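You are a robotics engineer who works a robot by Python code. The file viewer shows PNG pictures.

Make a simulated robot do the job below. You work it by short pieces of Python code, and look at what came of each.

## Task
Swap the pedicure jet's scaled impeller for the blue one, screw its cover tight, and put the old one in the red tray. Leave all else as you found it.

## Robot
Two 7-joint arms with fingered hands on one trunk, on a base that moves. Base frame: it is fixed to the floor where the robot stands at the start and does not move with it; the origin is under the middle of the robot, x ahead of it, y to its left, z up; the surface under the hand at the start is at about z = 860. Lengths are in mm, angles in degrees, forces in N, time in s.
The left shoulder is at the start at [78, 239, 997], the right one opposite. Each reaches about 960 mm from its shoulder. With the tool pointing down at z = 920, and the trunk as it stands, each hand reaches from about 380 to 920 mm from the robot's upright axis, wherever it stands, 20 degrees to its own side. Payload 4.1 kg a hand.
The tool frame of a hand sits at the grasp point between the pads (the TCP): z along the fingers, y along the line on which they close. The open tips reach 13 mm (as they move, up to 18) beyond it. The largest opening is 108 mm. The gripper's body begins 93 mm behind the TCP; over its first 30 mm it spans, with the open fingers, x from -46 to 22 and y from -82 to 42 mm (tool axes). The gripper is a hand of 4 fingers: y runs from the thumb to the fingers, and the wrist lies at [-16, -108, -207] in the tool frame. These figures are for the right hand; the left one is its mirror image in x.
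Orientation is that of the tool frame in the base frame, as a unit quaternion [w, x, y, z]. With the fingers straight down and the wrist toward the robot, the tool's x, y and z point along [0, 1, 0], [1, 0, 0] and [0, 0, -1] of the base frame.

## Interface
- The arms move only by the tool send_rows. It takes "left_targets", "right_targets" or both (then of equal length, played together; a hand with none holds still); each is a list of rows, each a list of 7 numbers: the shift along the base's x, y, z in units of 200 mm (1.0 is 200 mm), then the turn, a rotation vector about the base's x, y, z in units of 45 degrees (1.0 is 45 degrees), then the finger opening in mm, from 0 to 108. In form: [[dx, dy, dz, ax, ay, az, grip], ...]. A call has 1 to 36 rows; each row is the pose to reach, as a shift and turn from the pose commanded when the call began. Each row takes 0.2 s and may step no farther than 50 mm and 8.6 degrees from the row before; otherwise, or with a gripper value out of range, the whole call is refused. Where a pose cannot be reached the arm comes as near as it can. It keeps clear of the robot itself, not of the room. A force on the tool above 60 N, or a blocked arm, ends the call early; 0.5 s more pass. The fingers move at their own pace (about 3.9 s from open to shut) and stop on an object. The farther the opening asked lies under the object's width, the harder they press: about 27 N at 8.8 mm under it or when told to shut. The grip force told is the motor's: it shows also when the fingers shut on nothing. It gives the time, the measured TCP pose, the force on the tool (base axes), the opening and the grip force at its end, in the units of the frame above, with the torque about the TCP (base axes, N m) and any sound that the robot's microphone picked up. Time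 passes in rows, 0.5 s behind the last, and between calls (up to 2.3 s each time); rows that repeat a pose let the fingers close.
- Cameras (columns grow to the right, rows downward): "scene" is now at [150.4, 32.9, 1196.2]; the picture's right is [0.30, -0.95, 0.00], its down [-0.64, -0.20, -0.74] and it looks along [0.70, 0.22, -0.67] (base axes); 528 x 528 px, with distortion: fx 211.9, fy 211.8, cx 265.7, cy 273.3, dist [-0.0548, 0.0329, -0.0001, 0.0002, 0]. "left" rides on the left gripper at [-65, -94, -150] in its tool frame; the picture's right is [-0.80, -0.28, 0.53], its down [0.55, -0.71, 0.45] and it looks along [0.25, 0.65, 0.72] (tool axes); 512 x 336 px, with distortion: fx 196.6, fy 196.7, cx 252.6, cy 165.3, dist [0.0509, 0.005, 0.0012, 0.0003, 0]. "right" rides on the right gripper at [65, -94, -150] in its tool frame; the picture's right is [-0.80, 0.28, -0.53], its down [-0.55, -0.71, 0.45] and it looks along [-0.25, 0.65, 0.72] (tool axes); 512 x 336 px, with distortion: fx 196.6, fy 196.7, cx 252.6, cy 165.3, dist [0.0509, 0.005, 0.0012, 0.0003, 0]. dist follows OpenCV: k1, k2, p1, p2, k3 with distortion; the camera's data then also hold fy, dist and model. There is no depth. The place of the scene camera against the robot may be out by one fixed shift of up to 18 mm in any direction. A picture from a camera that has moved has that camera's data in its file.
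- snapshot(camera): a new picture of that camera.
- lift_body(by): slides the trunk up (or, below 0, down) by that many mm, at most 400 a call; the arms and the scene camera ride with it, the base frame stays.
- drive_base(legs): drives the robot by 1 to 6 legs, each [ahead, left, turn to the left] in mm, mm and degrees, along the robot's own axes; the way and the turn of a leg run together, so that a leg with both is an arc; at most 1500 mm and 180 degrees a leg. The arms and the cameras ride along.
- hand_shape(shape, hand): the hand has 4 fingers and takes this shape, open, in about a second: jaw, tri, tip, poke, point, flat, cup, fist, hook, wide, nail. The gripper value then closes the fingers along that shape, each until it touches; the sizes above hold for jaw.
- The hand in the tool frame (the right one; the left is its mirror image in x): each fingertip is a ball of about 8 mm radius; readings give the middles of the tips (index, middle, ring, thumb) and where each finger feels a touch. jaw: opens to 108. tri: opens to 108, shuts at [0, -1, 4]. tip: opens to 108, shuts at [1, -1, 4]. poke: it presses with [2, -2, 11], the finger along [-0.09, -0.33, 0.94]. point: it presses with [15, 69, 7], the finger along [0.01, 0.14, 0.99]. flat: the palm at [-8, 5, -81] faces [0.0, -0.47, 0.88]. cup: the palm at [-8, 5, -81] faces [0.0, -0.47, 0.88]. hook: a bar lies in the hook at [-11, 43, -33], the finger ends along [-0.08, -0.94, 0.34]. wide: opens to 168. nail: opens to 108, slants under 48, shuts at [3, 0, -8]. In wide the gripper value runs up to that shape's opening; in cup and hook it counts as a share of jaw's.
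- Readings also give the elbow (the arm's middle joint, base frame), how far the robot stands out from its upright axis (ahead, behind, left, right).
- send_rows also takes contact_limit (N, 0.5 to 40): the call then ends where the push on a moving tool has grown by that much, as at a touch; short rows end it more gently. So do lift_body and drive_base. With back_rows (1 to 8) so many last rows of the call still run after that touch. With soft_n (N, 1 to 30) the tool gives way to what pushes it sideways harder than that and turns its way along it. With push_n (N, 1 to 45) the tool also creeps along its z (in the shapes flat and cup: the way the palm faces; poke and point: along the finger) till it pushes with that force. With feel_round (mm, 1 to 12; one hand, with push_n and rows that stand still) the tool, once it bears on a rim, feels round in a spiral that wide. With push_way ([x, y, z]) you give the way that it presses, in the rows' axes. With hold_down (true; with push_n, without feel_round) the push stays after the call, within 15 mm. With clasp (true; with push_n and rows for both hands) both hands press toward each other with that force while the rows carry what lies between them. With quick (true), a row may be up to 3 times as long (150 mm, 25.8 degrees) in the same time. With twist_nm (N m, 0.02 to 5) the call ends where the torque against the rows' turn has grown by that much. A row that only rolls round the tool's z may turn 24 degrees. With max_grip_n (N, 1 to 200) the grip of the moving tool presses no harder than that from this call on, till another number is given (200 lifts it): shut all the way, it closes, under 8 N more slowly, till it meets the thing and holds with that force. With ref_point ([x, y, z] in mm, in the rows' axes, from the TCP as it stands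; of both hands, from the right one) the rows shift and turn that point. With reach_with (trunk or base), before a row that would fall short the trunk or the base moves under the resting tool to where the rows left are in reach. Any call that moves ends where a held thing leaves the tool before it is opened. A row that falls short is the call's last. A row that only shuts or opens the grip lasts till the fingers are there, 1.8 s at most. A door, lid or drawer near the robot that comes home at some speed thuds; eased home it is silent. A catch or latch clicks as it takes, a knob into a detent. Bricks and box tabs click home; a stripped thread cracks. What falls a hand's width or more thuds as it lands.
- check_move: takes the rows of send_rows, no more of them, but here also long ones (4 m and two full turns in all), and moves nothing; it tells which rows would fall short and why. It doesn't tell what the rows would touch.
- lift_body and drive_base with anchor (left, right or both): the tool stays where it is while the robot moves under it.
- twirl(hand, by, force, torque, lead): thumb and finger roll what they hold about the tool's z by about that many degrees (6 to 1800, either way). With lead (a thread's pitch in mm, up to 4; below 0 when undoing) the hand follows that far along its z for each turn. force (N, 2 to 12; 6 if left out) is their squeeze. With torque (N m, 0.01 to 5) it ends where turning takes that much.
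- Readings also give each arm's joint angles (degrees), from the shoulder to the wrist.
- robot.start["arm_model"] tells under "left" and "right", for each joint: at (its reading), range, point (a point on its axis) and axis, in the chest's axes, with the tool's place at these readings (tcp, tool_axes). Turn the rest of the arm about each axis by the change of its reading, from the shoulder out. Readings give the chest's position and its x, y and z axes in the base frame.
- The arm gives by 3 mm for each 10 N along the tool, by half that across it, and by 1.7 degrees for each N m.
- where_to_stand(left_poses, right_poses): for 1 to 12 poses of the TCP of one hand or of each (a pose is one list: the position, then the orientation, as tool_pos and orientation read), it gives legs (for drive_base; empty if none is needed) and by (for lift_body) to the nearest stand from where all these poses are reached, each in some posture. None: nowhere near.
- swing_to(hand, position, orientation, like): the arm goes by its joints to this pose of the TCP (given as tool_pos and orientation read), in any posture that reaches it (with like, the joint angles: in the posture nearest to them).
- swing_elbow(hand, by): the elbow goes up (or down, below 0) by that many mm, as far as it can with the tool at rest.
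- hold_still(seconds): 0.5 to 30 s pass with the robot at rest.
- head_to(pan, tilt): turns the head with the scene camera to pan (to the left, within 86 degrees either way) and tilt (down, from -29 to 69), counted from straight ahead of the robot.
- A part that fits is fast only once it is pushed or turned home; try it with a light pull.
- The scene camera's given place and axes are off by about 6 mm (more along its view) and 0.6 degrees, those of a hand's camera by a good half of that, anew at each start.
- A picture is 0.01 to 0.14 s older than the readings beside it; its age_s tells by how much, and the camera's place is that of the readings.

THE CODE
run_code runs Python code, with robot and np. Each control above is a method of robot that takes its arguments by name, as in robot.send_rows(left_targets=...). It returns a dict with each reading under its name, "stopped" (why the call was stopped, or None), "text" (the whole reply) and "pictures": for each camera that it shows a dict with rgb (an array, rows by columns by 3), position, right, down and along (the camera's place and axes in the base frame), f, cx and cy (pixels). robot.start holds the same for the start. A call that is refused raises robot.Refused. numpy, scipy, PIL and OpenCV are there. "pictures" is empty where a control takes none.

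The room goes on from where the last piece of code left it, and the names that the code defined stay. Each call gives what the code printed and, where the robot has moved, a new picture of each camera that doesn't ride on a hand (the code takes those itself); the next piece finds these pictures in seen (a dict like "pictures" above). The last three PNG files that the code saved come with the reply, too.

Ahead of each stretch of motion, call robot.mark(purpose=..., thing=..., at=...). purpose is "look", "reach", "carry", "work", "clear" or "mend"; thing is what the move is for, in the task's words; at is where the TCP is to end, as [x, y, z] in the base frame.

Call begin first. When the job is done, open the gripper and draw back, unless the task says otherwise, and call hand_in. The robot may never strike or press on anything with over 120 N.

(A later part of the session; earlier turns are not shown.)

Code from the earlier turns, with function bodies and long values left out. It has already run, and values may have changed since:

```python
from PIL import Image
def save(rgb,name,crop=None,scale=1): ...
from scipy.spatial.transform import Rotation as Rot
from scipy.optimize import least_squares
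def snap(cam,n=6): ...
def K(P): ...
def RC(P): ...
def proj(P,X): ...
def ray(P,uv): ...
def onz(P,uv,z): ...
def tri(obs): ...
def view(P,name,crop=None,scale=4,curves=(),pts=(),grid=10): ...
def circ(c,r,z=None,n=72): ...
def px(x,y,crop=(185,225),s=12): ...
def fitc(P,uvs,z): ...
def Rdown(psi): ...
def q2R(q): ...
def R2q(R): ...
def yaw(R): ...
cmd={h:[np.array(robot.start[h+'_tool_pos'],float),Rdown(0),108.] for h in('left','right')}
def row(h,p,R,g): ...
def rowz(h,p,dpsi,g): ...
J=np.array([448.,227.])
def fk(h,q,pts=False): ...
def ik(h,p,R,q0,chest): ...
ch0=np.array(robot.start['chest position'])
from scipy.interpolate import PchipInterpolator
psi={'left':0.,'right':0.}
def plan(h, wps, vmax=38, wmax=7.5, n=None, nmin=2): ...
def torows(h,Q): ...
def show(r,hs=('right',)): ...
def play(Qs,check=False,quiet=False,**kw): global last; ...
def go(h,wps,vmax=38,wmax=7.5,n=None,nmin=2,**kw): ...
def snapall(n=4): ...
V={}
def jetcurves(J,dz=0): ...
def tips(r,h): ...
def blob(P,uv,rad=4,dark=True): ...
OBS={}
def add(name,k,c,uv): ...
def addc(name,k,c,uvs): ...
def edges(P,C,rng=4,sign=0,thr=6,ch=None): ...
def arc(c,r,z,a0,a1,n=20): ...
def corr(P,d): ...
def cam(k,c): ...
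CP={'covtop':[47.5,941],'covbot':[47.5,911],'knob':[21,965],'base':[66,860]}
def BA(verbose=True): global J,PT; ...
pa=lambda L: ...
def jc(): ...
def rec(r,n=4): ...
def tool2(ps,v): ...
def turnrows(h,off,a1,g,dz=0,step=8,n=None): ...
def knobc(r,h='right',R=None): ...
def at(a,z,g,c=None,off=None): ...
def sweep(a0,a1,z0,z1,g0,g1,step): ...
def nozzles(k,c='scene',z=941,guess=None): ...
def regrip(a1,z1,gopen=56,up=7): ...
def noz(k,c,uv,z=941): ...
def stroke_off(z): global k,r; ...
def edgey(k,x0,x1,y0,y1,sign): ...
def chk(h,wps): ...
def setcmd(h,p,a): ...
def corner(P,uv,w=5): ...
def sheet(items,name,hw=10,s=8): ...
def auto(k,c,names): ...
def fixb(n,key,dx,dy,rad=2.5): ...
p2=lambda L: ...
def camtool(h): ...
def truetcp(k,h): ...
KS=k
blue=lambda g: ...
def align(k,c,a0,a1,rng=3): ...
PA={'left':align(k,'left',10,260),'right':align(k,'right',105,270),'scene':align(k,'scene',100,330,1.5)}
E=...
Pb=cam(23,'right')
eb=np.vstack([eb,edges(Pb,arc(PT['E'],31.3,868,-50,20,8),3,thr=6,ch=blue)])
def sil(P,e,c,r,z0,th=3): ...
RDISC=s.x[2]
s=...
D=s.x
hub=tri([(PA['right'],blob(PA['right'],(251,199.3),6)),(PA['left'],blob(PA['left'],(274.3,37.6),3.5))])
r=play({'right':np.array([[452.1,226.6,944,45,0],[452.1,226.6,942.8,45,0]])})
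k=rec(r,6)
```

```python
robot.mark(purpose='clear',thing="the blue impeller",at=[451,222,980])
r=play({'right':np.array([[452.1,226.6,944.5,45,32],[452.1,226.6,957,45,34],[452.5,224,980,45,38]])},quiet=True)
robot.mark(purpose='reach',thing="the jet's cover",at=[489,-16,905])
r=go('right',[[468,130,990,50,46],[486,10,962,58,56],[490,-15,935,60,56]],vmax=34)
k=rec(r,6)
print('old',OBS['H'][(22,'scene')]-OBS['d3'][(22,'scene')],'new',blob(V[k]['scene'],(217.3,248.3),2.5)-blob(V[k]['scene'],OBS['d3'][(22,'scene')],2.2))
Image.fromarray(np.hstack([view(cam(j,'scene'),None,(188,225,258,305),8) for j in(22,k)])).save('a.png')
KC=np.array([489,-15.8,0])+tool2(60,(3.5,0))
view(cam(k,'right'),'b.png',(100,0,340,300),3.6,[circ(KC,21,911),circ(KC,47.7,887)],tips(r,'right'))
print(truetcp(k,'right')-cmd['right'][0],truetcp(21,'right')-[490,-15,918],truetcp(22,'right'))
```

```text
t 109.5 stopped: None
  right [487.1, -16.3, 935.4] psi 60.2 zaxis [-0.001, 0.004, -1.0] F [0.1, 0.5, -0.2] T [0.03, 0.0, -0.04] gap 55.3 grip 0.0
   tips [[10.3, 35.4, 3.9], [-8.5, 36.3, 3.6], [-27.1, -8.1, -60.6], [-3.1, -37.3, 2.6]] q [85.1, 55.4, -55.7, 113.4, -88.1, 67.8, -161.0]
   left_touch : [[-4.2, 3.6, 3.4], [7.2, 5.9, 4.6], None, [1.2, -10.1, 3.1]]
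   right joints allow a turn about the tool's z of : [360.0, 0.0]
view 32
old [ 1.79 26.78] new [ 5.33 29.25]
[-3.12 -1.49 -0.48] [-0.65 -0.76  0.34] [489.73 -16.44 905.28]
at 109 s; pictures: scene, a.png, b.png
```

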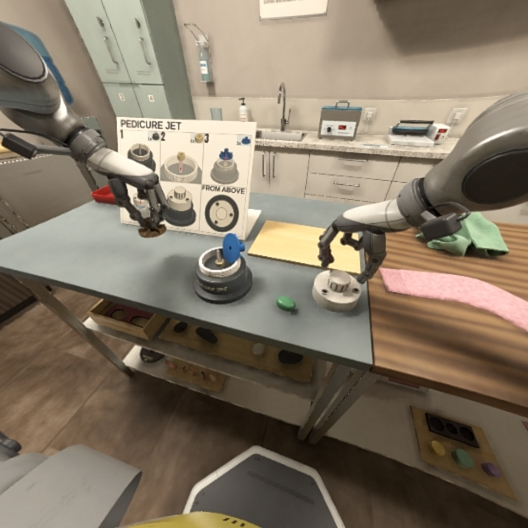

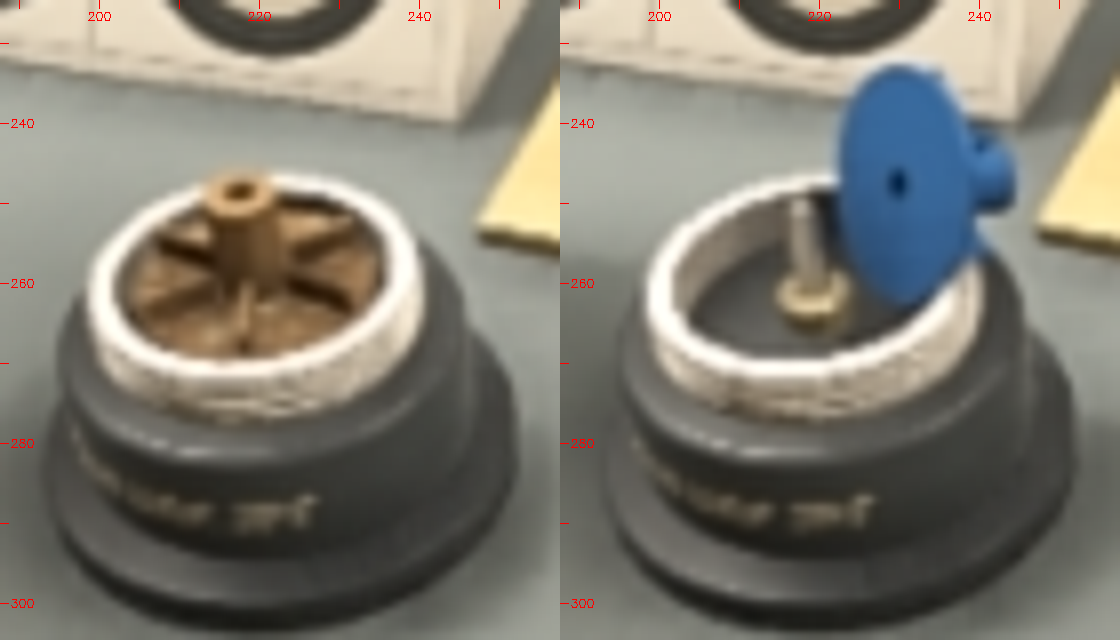

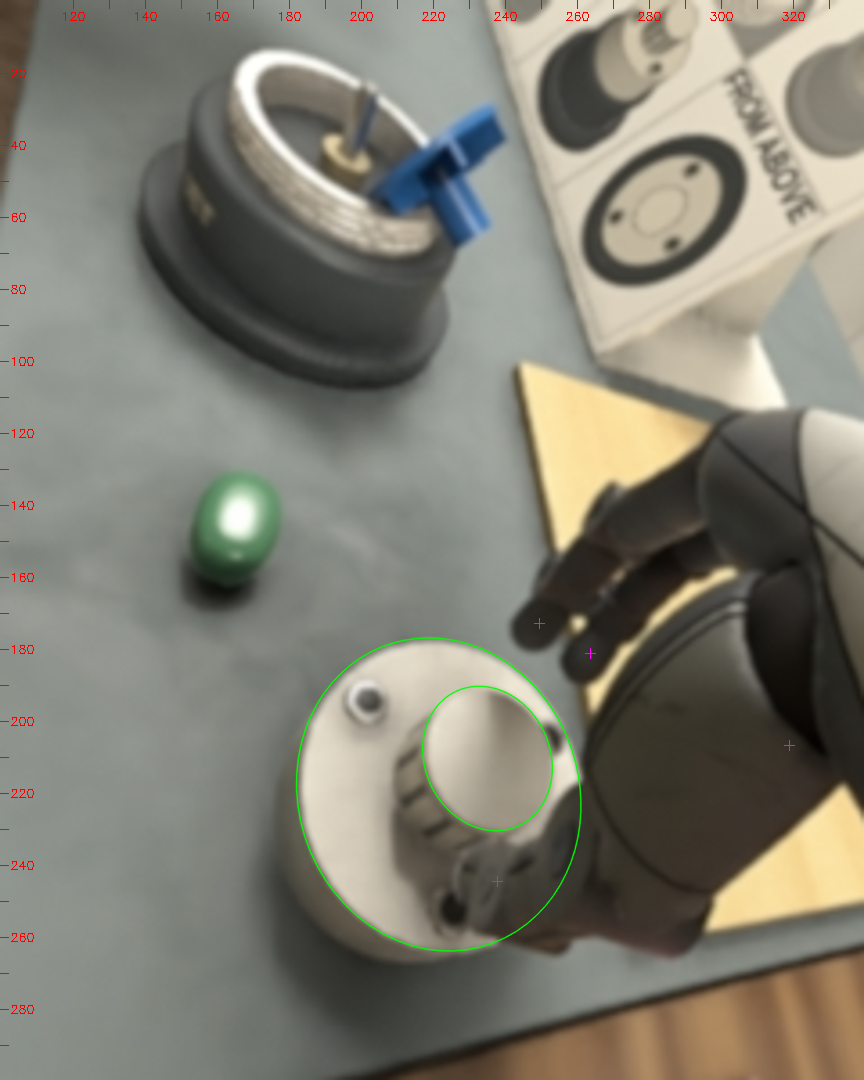

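```python
k=rec(r,10)
view(cam(k,'scene'),'a.png',(190,220,260,290),14,grid=5)
view(cam(k,'right'),'b.png',(155,5,255,95),11,grid=5)
view(cam(k,'left'),'c.png',(245,25,345,125),10,grid=5)
```

```text
view 33
at 109 s; pictures: a.png, b.png, c.png
```

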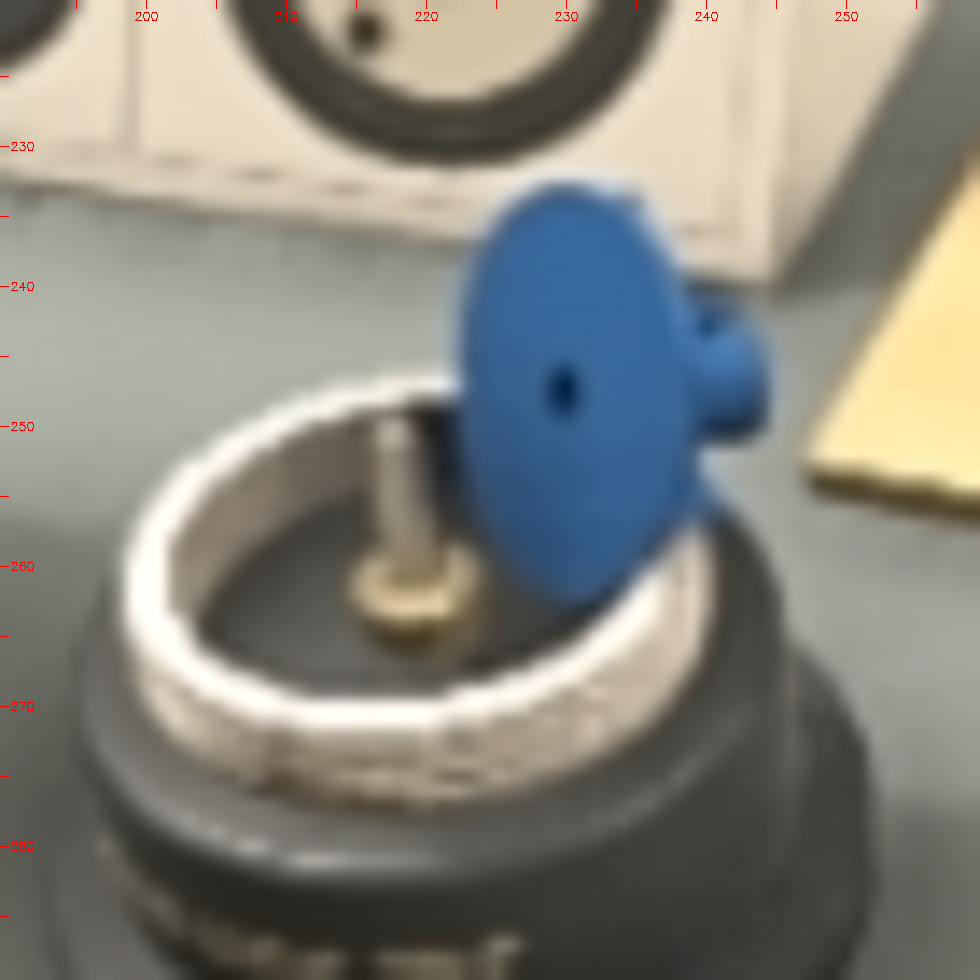

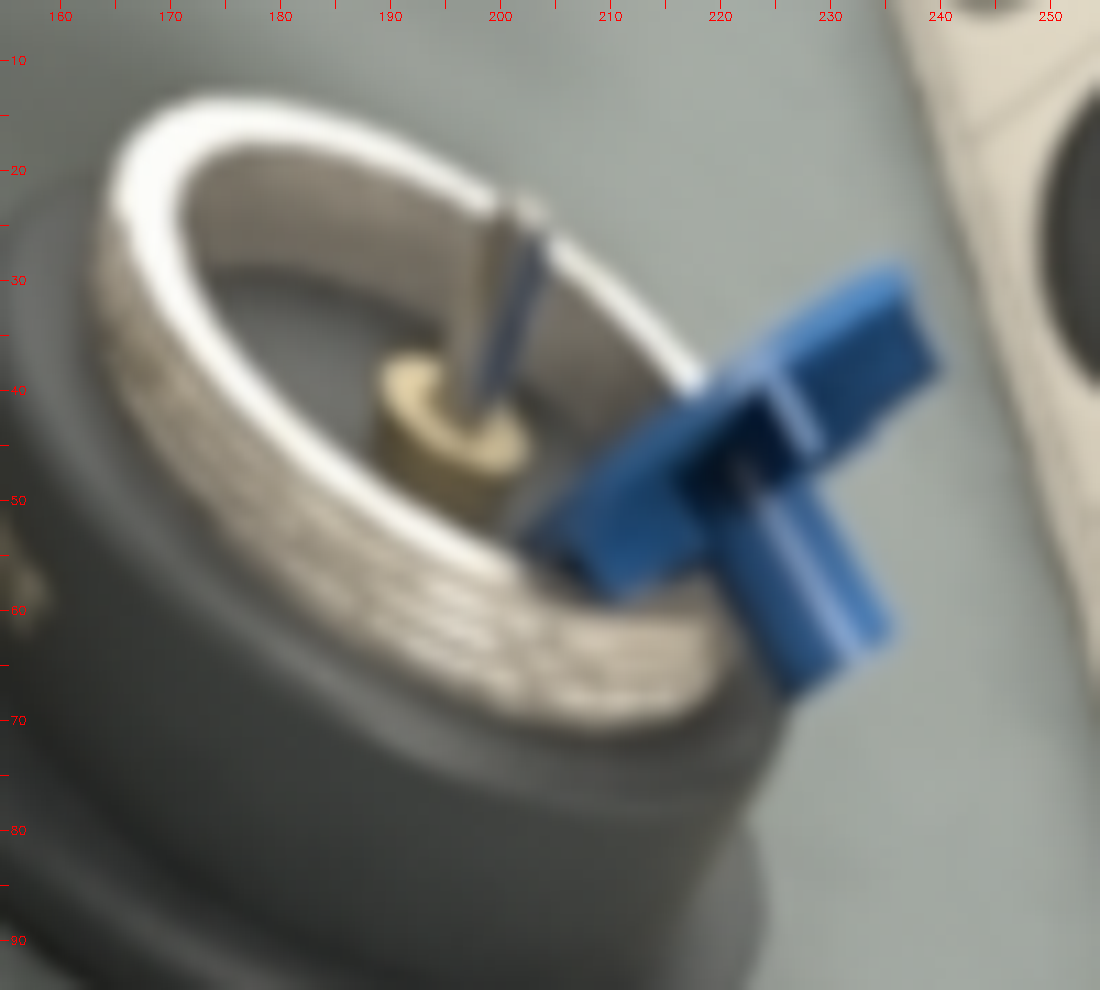

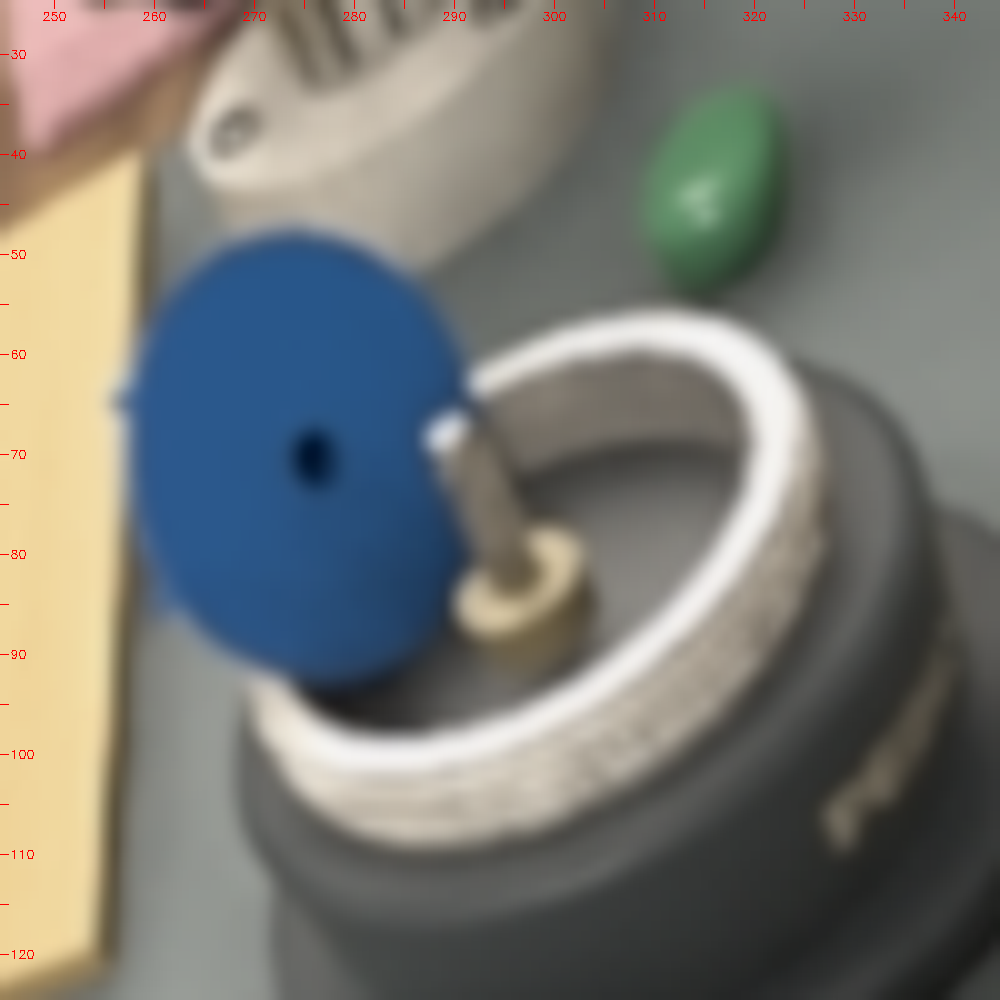

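```python
PA={'left':align(k,'left',10,240),'right':align(k,'right',90,280),'scene':align(k,'scene',60,260,1.5)}
B0=tri([(PA['scene'],blob(PA['scene'],(229.7,247.3),3)),(PA['left'],blob(PA['left'],(276,70.3),4))]); print(B0)
H0=tri([(PA['scene'],(242,246.7)),(PA['right'],(231,65.3))]); print(H0)
n0=H0[0]-B0[0]; print(n0,np.linalg.norm(n0)); n0/=np.linalg.norm(n0)
def basis(n):
    a=np.cross([0,0,1.],n); a=a/np.linalg.norm(a) if np.linalg.norm(a)>1e-6 else np.array([1.,0,0]); return a,np.cross(n,a)
def circ3(c,n,r,N=60):
    a,b=basis(n); t=np.linspace(0,2*np.pi,N); return c+r*(np.outer(np.cos(t),a)+np.outer(np.sin(t),b))
def impcurves(c,n): return [circ3(c,n,31),circ3(c+3*n,n,31),circ3(c+33*n,n,8.5),circ3(c+13*n,n,8.5)]
E={c:edges(PA[c],circ3(B0[0],n0,31,40),2.5 if c=='left' else 1.6,thr=8,ch=blue) for c in('left','scene')}
def un(p): return p[:3],np.array([np.cos(p[4])*np.cos(p[3]),np.cos(p[4])*np.sin(p[3]),np.sin(p[4])])
def f(p):
    c,n=un(p); o=[]
    for cc,e in E.items():
        P=PA[cc]; d=ray(P,e); rr=[]
        for t in(0,3):
            X=P['position']+d*(((c+t*n-P['position'])@n)/(d@n))[:,None]; rr.append(np.linalg.norm(X-c-t*n,axis=1))
        o.append((np.min(rr,0)-31)*.5)
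    o.append((c-B0[0])*1.5); o.append((proj(PA['right'],c+33*n)[0]-[231,65.3])*1.5)
    return np.concatenate(o)
s=least_squares(f,[*B0[0],np.arctan2(n0[1],n0[0]),np.arcsin(n0[2])],loss='soft_l1',f_scale=.5); IC,IN=un(s.x); print(IC,IN,np.degrees(s.x[3:]))
view(PA['scene'],'a.png',(190,220,260,290),10,impcurves(IC,IN))
view(PA['right'],'b.png',(155,5,255,95),8,impcurves(IC,IN))
view(PA['left'],'c.png',(245,25,345,125),7,impcurves(IC,IN))
```

```text
left 20 [ 0.6  -1.23  0.56] 3.2104456339572964
right 17 [ 0.14  0.72 -1.52] 1.0928256413233441
scene 18 [ 0.27  0.34 -0.47] 0.7690895288684533
(array([473.27, 211.94, 940.37]), [array([ 0.1, -0.1]), array([0.2, 0.1])])
(array([497.14, 195.32, 928.89]), [array([0. , 0.1]), array([ 0.1, -0.1])])
[ 23.86 -16.62 -11.49] 31.266687721950717
[473.37 212.19 939.99] [ 0.74 -0.55 -0.38] [-36.61 -22.62]
at 109 s; pictures: a.png, b.png, c.png
```

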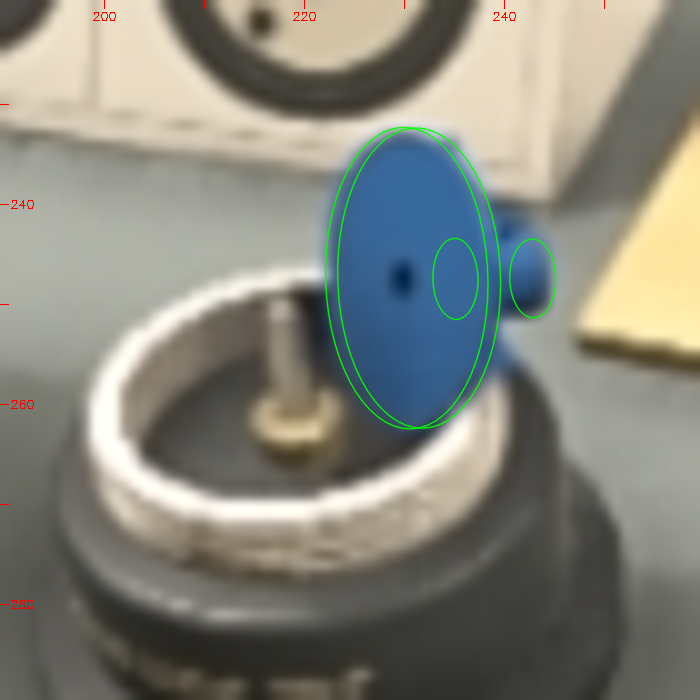

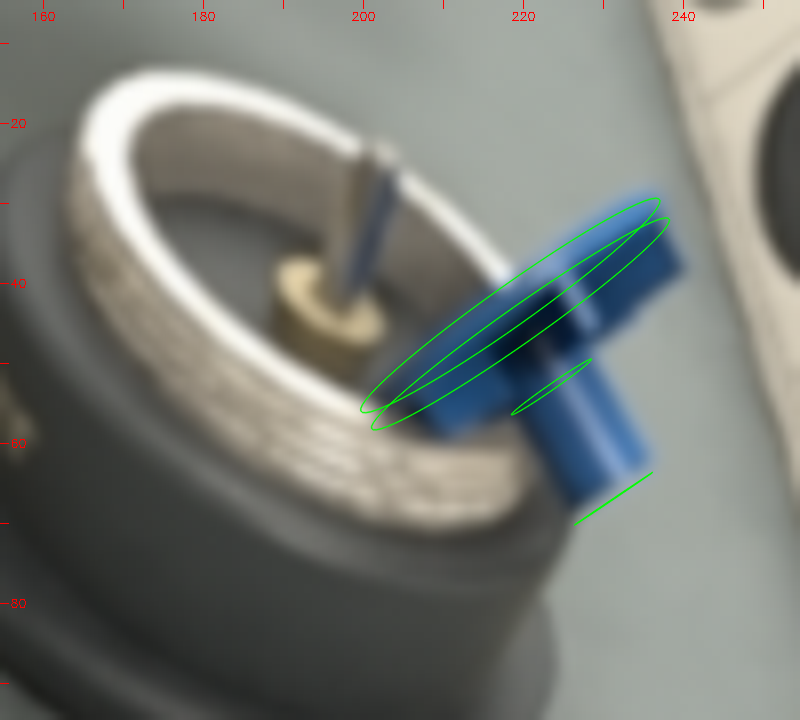

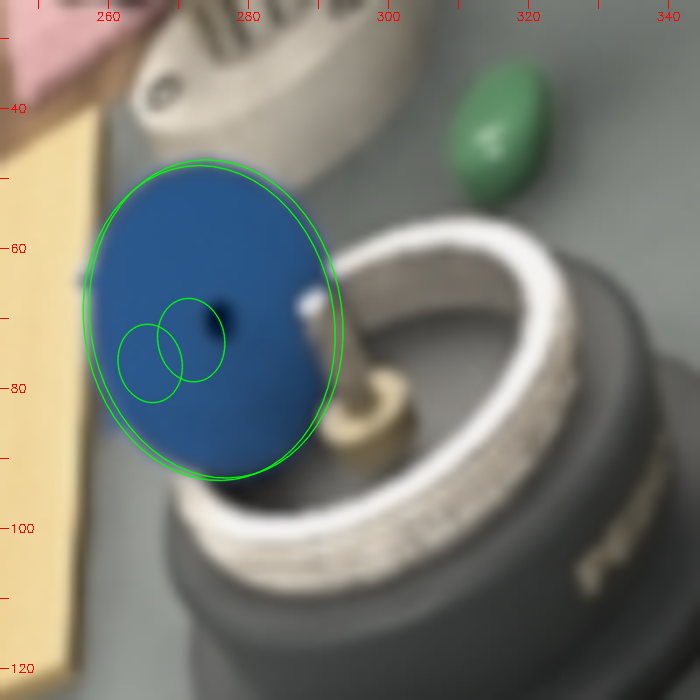

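```python
AZ=np.degrees(np.arctan2(IN[1],IN[0])); U=np.array([np.cos(np.radians(AZ)),np.sin(np.radians(AZ)),0]); AX=np.cross([0,0,1.],U)
def Rlean(l,ps=None):
    ps=AZ+90 if ps is None else ps
    return Rdown(ps)*Rot.from_euler('y',l,degrees=True)
print(U,AX,-Rlean(40).as_matrix()[:,2])
G=IC+25*IN; print(G)
q0=np.array(r['right_joint angles'])
for seq in([0,15,30,45,60,75,90],[0,-15,-30,-45,-60,-75]):
    q=q0.copy()
    for l in seq:
        q,e=ik('right',G,Rlean(l),q,ch0); print(l,q.round(),round(e,1),(fk('right',q,True)[2][[3,5]]+ch0).round().tolist())
    print(robot.check_move(right_targets=[row('right',G+[0,0,0],Rlean(l),40) for l in seq])['text'])
```

```text
[ 0.8 -0.6  0. ] [ 0.6  0.8 -0. ] [ 0.52 -0.38  0.77]
[491.89 198.43 930.37]
0 [ 102.   25.  -67.   91.  -98.   67. -141.] 0.0 [[463.0, -228.0, 1114.0], [440.0, 102.0, 1137.0]]
15 [  94.   27.  -64.   89.  -90.   61. -145.] 0.0 [[471.0, -257.0, 1071.0], [483.0, 70.0, 1126.0]]
30 [  87.   28.  -61.   87.  -81.   57. -150.] 0.0 [[473.0, -277.0, 1022.0], [522.0, 41.0, 1102.0]]
45 [  79.   27.  -58.   84.  -71.   53. -154.] 0.0 [[469.0, -289.0, 969.0], [554.0, 17.0, 1065.0]]
60 [  71.   25.  -55.   82.  -62.   51. -159.] 0.0 [[458.0, -292.0, 915.0], [578.0, -0.0, 1020.0]]
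75 [  61.   19.  -47.   80.  -60.   54. -160.] 0.0 [[434.0, -275.0, 842.0], [591.0, -10.0, 968.0]]
90 [  52.   12.  -40.   78.  -58.   56. -160.] 0.0 [[400.0, -248.0, 781.0], [593.0, -12.0, 914.0]]
every row is in reach
right fingertips at the last pose, as now bent (base frame): [[508.0, 227.0, 940.0], [509.0, 228.0, 921.0], [534.0, 155.0, 903.0], [467.0, 170.0, 927.0]]
0 [ 102.   25.  -67.   91.  -98.   67. -141.] 0.0 [[463.0, -228.0, 1114.0], [440.0, 102.0, 1137.0]]
-15 [ 110.   22.  -72.   93. -105.   72. -138.] 0.0 [[447.0, -193.0, 1159.0], [397.0, 134.0, 1134.0]]
-30 [ 117.   18.  -77.   95. -111.   77. -136.] 0.0 [[425.0, -151.0, 1194.0], [356.0, 165.0, 1118.0]]
-45 [ 124.   12.  -82.   95. -116.   83. -134.] 0.0 [[398.0, -104.0, 1216.0], [319.0, 192.0, 1088.0]]
-60 [ 130.    6.  -87.   95. -120.   90. -134.] 0.0 [[369.0, -57.0, 1225.0], [290.0, 214.0, 1048.0]]
-75 [ 134.   -1.  -93.   94. -124.   96. -134.] 0.0 [[338.0, -11.0, 1221.0], [270.0, 228.0, 1000.0]]
every row is in reach
right fingertips at the last pose, as now bent (base frame): [[512.0, 224.0, 919.0], [517.0, 222.0, 938.0], [445.0, 221.0, 972.0], [472.0, 166.0, 932.0]]
at 109 s; pictures: scene
```

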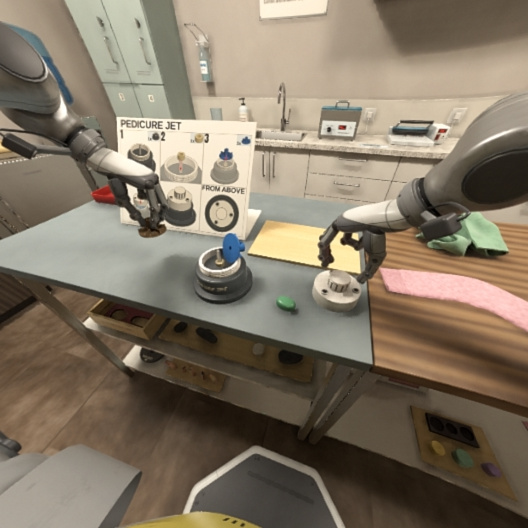

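```python
from scipy.spatial.transform import Slerp
def plan3(h,wps,vmax=36,wmax=7.5):
    Pp=np.array([cmd[h][0]]+[w[0] for w in wps],float); Rs=Rot.concatenate([cmd[h][1]]+[w[1] for w in wps]); Gs=[cmd[h][2]]+[w[2] for w in wps]
    ang=np.degrees((Rs[1:]*Rs[:-1].inv()).magnitude())
    d=np.maximum(np.maximum(np.linalg.norm(np.diff(Pp,axis=0),axis=1)/vmax,ang/wmax),1e-3); s=np.r_[0,np.cumsum(d)]
    f=PchipInterpolator(s,np.c_[Pp,Gs]); sl=Slerp(s,Rs); N=int(np.ceil(s[-1]))+2
    while True:
        v=np.minimum(1,np.minimum(np.arange(1,N+1),np.arange(N,0,-1))/3.); u=np.minimum(np.cumsum(v)/v.sum()*s[-1],s[-1])
        Q=f(np.r_[0,u]); RR=sl(np.r_[0,u])
        if np.linalg.norm(np.diff(Q[:,:3],axis=0),axis=1).max()<49 and np.degrees((RR[1:]*RR[:-1].inv()).magnitude()).max()<8.4: break
        N+=1
    return [(Q[i,:3],RR[i],float(np.clip(Q[i,3],0,108))) for i in range(1,N+1)]
def play3(h,L,check=False,quiet=False,**kw):
    a={h+'_targets':[row(h,*w) for w in L]}
    if check: print(robot.check_move(**a)['text']); return
    r=robot.send_rows(**a,**kw)
    if r['stopped']: cmd[h][:]=[np.array(r[h+'_tool_pos'],float),q2R(r[h+'_orientation']),L[-1][2]]
    else: cmd[h][:]=[np.array(L[-1][0],float),L[-1][1],L[-1][2]]
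    psi[h]=yaw(cmd[h][1])
    if not quiet: show(r,[h]); print('   elbow',r[h+'_elbow'])
    return r
def go3(h,wps,vmax=36,wmax=7.5,**kw): return play3(h,plan3(h,wps,vmax,wmax),**kw)
print(r['right_elbow'])
G=IC+26*IN
back=lambda l:-Rlean(l).as_matrix()[:,2]
W=[(np.array([495,20,975.]),Rlean(6,58),56),(G+75*back(40),Rlean(32),56)]
go3('right',W,check=True)
robot.mark(purpose='mend',thing="the blue impeller (pick it off the rim)",at=[round(float(a)) for a in G])
r=go3('right',W)
r=robot.hand_shape(shape='tip',hand='right'); cmd['right'][2]=108.; show(r)
k=rec(r,6)
view(cam(k,'right'),'b.png',None,2.2,impcurves(IC,IN),tips(r,'right'),grid=20)
```

```text
[406.7, -444.8, 1072.0]
every row is in reach
right fingertips at the last pose, as now bent (base frame): [[542.0, 202.0, 989.0], [556.0, 193.0, 979.0], [569.0, 129.0, 1024.0], [509.0, 138.0, 983.0]]
t 111.5 stopped: None
  right [528.0, 167.9, 987.5] psi 53.3 zaxis [-0.431, 0.317, -0.845] F [-0.2, -0.4, -0.3] T [0.0, -0.01, 0.0] gap 55.3 grip 0.0
   tips [[10.3, 35.4, 3.9], [-8.5, 36.3, 3.6], [-27.1, -8.1, -60.6], [-3.1, -37.3, 2.6]] q [87.8, 30.5, -55.2, 80.9, -73.8, 63.2, -156.1]
   left_touch : [[-4.7, 3.7, 4.2], [7.3, 6.2, 4.2], None, [1.1, -9.8, 2.3]]
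   right joints allow a turn about the tool's z of : [130.0, -10.0]
   elbow [475.7, -290.1, 1038.7]
t 112.5 stopped: None
  right [527.6, 167.5, 987.8] psi 53.2 zaxis [-0.424, 0.317, -0.849] F [0.6, 0.0, 0.3] T [-0.01, 0.01, 0.01] gap 100.4 grip 0.1
   tips [[0.1, 60.9, 3.2], [-10.1, -3.5, -46.4], [-27.1, -8.1, -60.6], [-7.1, -60.6, 2.1]] q [87.8, 30.7, -55.2, 81.3, -74.1, 63.0, -156.0]
   left_touch : [[-5.3, 4.2, 3.4], [6.9, 6.2, 4.3], None, [0.5, -9.7, 3.0]]
view 34
at 114 s; pictures: scene, b.png
```

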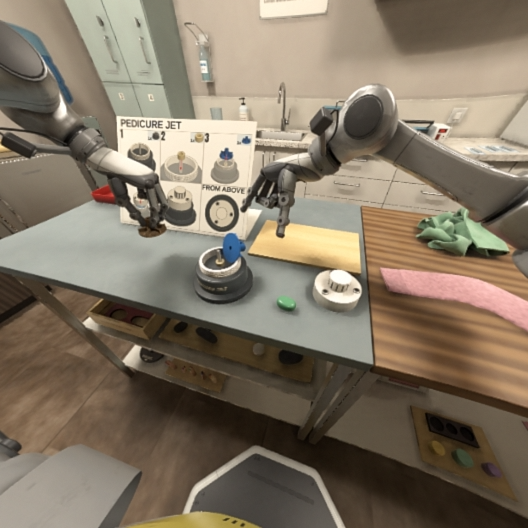

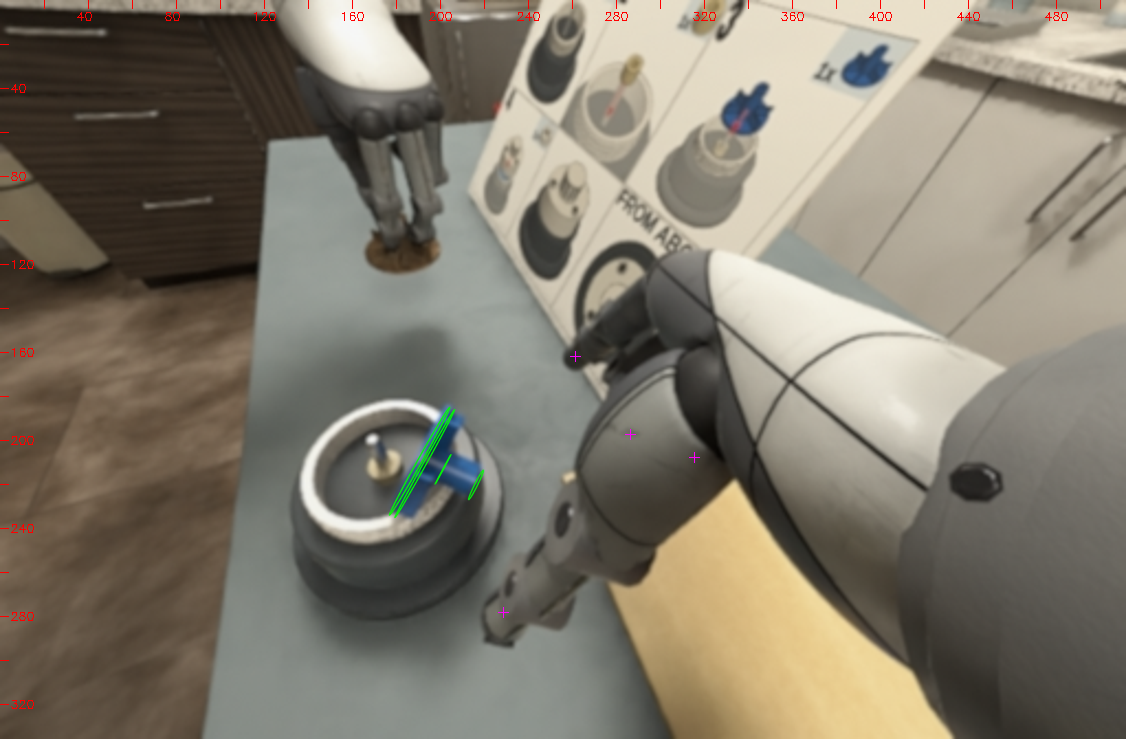

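```python
LEAN=47.; RG=Rlean(LEAN); TG=G-RG.apply([0.3,0,3.4])
print(truetcp(k,'right')-cmd['right'][0])
DOFF=np.array([2.4,1.2,0.])
r=go3('right',[(TG+DOFF+20*back(LEAN),RG,40)],vmax=8,wmax=3)
k=rec(r,6)
PA={'left':align(k,'left',10,240),'right':align(k,'right',40,250),'scene':align(k,'scene',60,260,1.5)}
view(PA['right'],'b.png',(160,140,300,280),7,impcurves(IC,IN)[2:]+[circ(J,*CP['rimin'])],tips(r,'right'))
view(PA['scene'],'a.png',(190,200,290,290),10,impcurves(IC,IN)[2:],tips(r,'right'))
```

```text
[-1.61 -2.19  0.39]
t 118.5 stopped: None
  right [507.6, 188.5, 944.6] psi 53.6 zaxis [-0.586, 0.433, -0.685] F [0.1, 1.2, 0.4] T [0.0, -0.03, 0.02] gap 42.5 grip 1.0
   tips [[0.0, 26.6, 4.9], [-9.1, -3.3, -51.1], [-27.1, -8.1, -60.6], [-2.4, -29.4, 2.7]] q [77.4, 27.0, -53.6, 82.6, -70.5, 56.9, -156.1]
   left_touch : [[-5.7, 3.4, 3.6], [7.1, 6.0, 4.2], None, [0.5, -10.5, 3.0]]
   right joints allow a turn about the tool's z of : [140.0, -10.0]
   elbow [467.2, -291.8, 963.5]
view 35
left 19 [ 0.68 -1.07  0.11] 0.36633185038572097
right 19 [1.47 0.51 0.54] 0.47617659121156786
scene 18 [ 0.26  0.24 -0.46] 0.7588002031701043
at 119 s; pictures: scene, b.png, a.png
```

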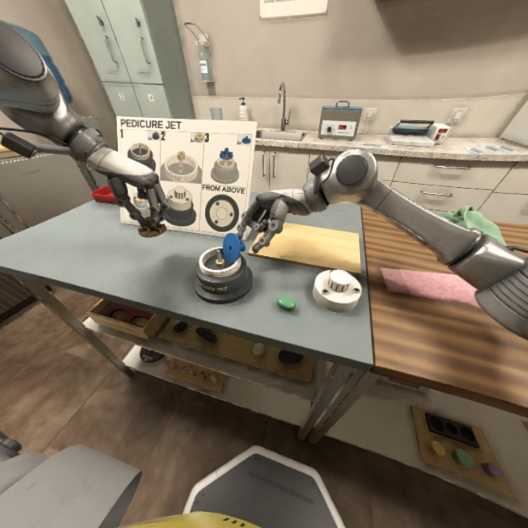

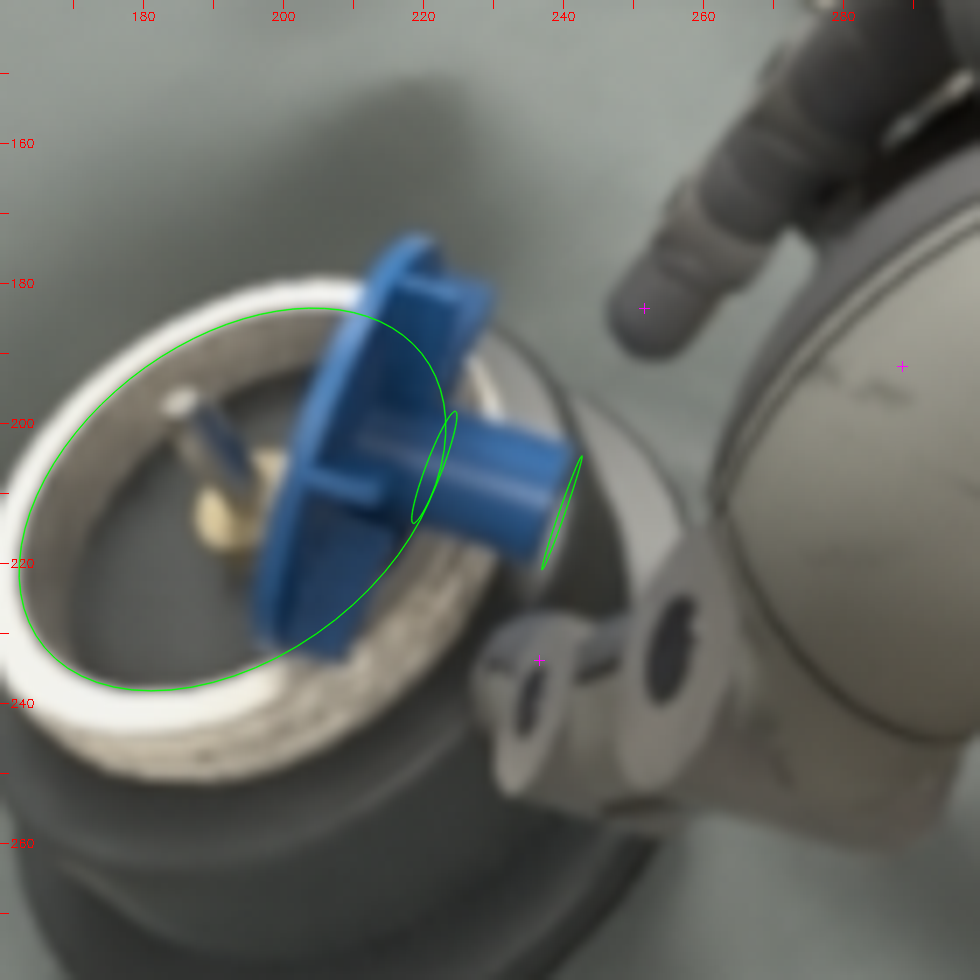

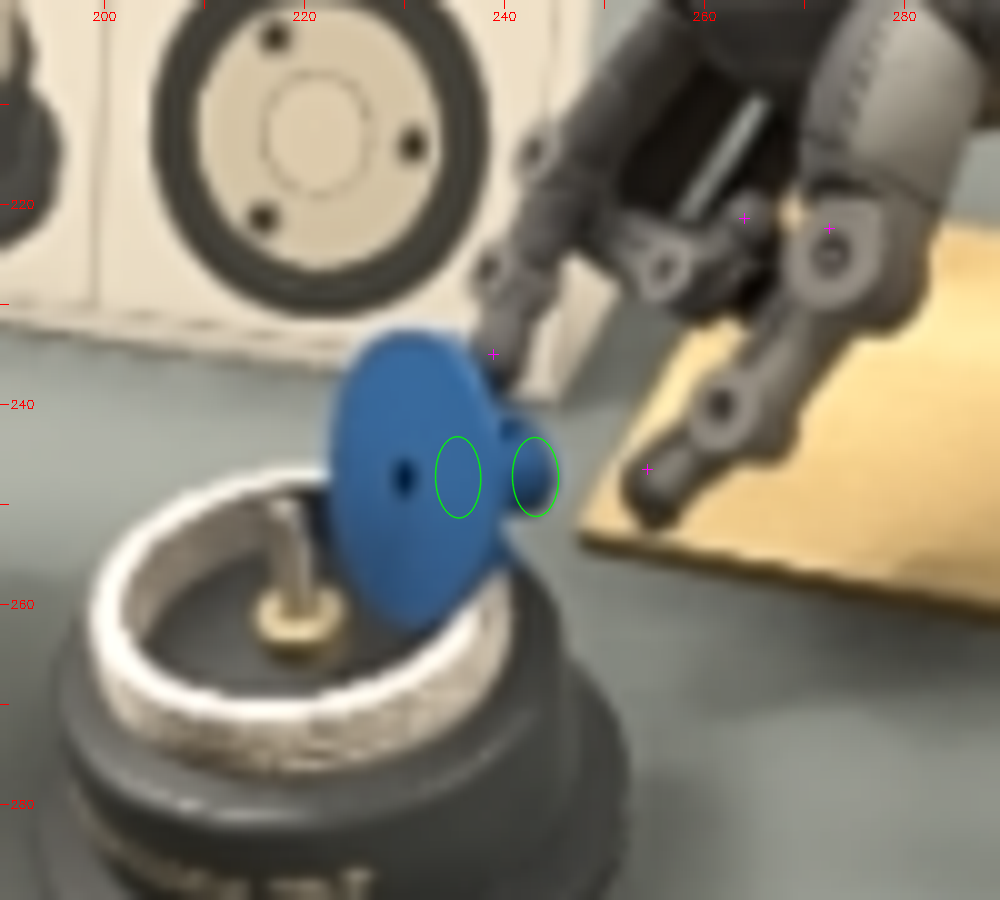

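```python
def tcpfrom(Pal,k,h):
    P0=cam(k,h); return truetcp(k,h)+(Pal['position']-P0['position'])
tt=tcpfrom(PA['right'],k,'right'); DOFF=cmd['right'][0]-(0.7*tt+0.3*np.array(r['right_tool_pos'])); print(tt,DOFF)
G=IC+24.3*IN+[0,0,0.4]; TG=G-RG.apply([0.2,-0.8,3.5])
L=plan3('right',[(TG+DOFF,RG,30)],vmax=5)
L.append((TG+DOFF,RG,0))
r=play3('right',L,max_grip_n=16)
k=rec(r,6)
view(cam(k,'right'),'b.png',(170,140,310,280),7,[],tips(r,'right'))
view(cam(k,'scene'),'a.png',(190,200,290,290),10,impcurves(IC,IN)[:1],tips(r,'right'))
view(cam(k,'left'),'c.png',(225,25,345,125),7,impcurves(IC,IN)[:1])
```

```text
[509.11 186.46 943.48] [0.27 1.68 1.91]
t 121.5 stopped: None
  right [492.5, 198.5, 935.7] psi 53.6 zaxis [-0.586, 0.433, -0.685] F [-0.8, -0.4, 0.5] T [0.03, 0.02, -0.03] gap 12.9 grip 15.9
   tips [[0.9, 12.1, 3.5], [-9.0, -3.8, -56.4], [-26.8, -7.1, -65.2], [0.2, -15.2, 2.5]] q [77.0, 26.4, -54.6, 84.8, -72.4, 55.0, -153.7]
   left_touch : [[-5.5, 4.3, 4.3], [6.3, 6.2, 3.8], None, [1.9, -10.2, 2.7]]
   right_touch : [[1.5, 8.5, 4.1], None, None, [0.0, -10.5, 3.2]]
   right joints allow a turn about the tool's z of : [140.0, -10.0]
   elbow [465.6, -288.8, 956.9]
view 36
at 122 s; pictures: scene, b.png, a.png, c.png
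```

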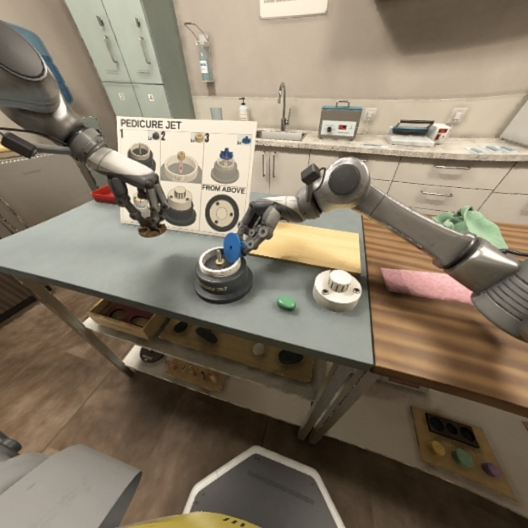

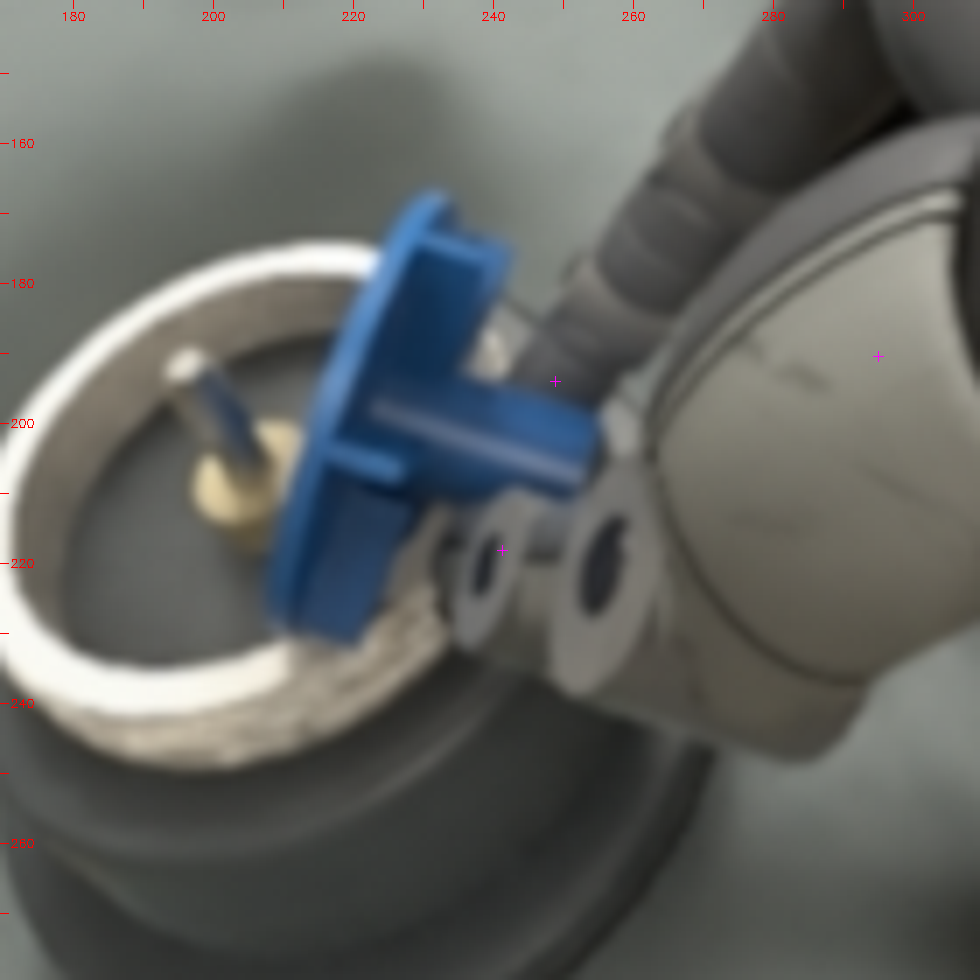

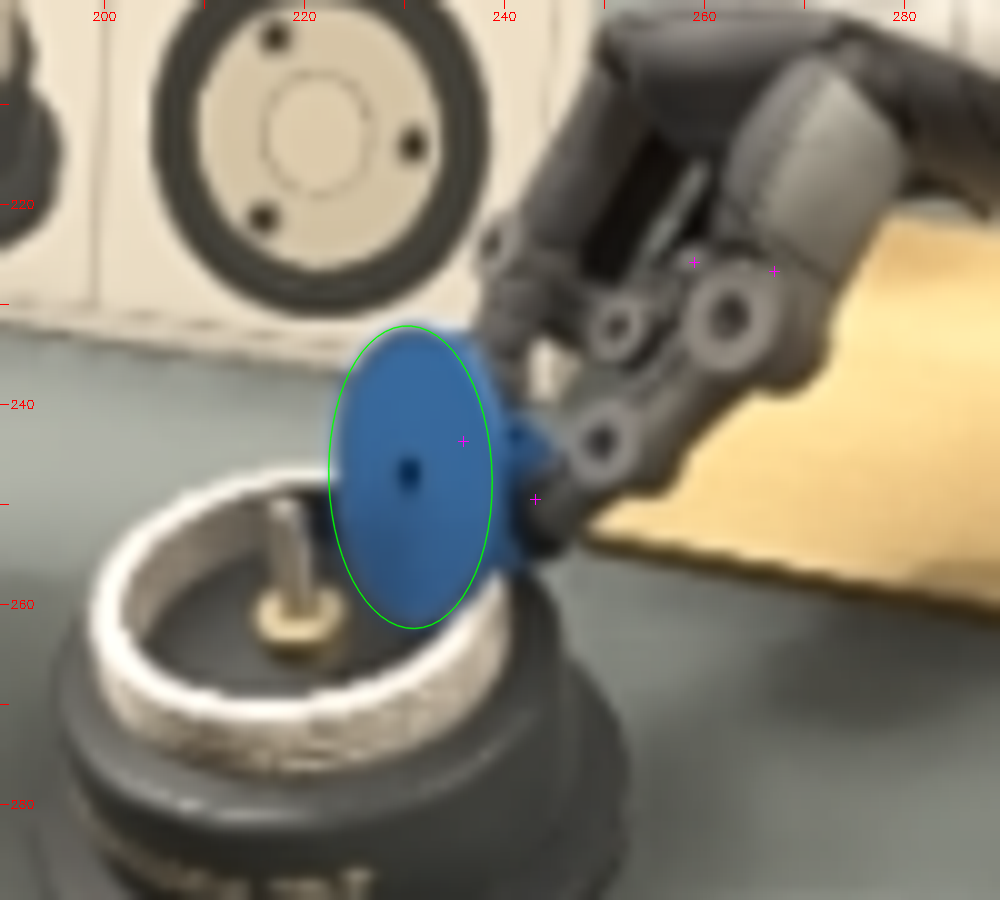

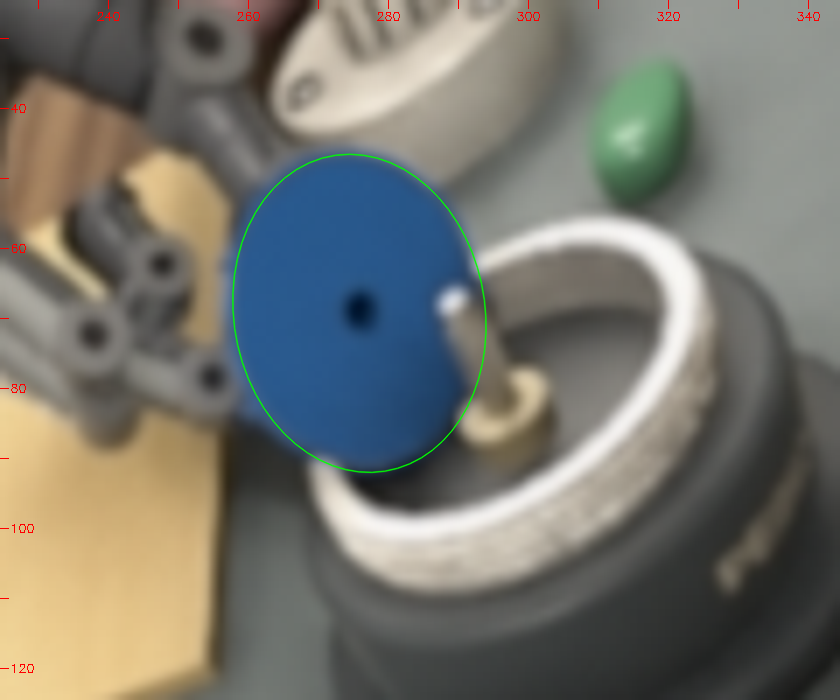

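```python
robot.mark(purpose='mend',thing="the blue impeller (right it and set it on the shaft)",at=[449,229,946])
p=cmd['right'][0].copy()
r=go3('right',[(p+[0,0,25],RG,0),(p+[-8,6,70],Rlean(36),0)],vmax=10,wmax=3)
k=rec(r,8)
view(cam(k,'right'),'b.png',(170,140,310,280),7,[],tips(r,'right'))
view(cam(k,'scene'),'a.png',(185,180,265,280),10,[],tips(r,'right'),grid=5)
view(cam(k,'left'),'c.png',(210,0,335,115),8,[],grid=5)
```

```text
t 124.0 stopped: None
  right [485.5, 203.5, 1005.3] psi 53.5 zaxis [-0.475, 0.351, -0.807] F [0.1, 0.4, -0.2] T [0.04, 0.04, -0.01] gap 12.8 grip 15.4
   tips [[0.9, 12.1, 3.5], [-8.9, -2.4, -63.1], [-26.4, -3.6, -70.6], [0.2, -15.2, 2.5]] q [89.4, 27.6, -54.7, 84.1, -74.5, 60.5, -148.2]
   left_touch : [[-4.8, 4.1, 4.3], [6.5, 6.4, 4.4], None, [1.1, -10.3, 3.3]]
   right_touch : [[1.7, 8.6, 3.9], None, None, [0.0, -9.9, 2.9]]
   right joints allow a turn about the tool's z of : [130.0, -20.0]
   elbow [473.4, -272.5, 1044.5]
view 37
at 124 s; pictures: scene, b.png, a.png, c.png
```

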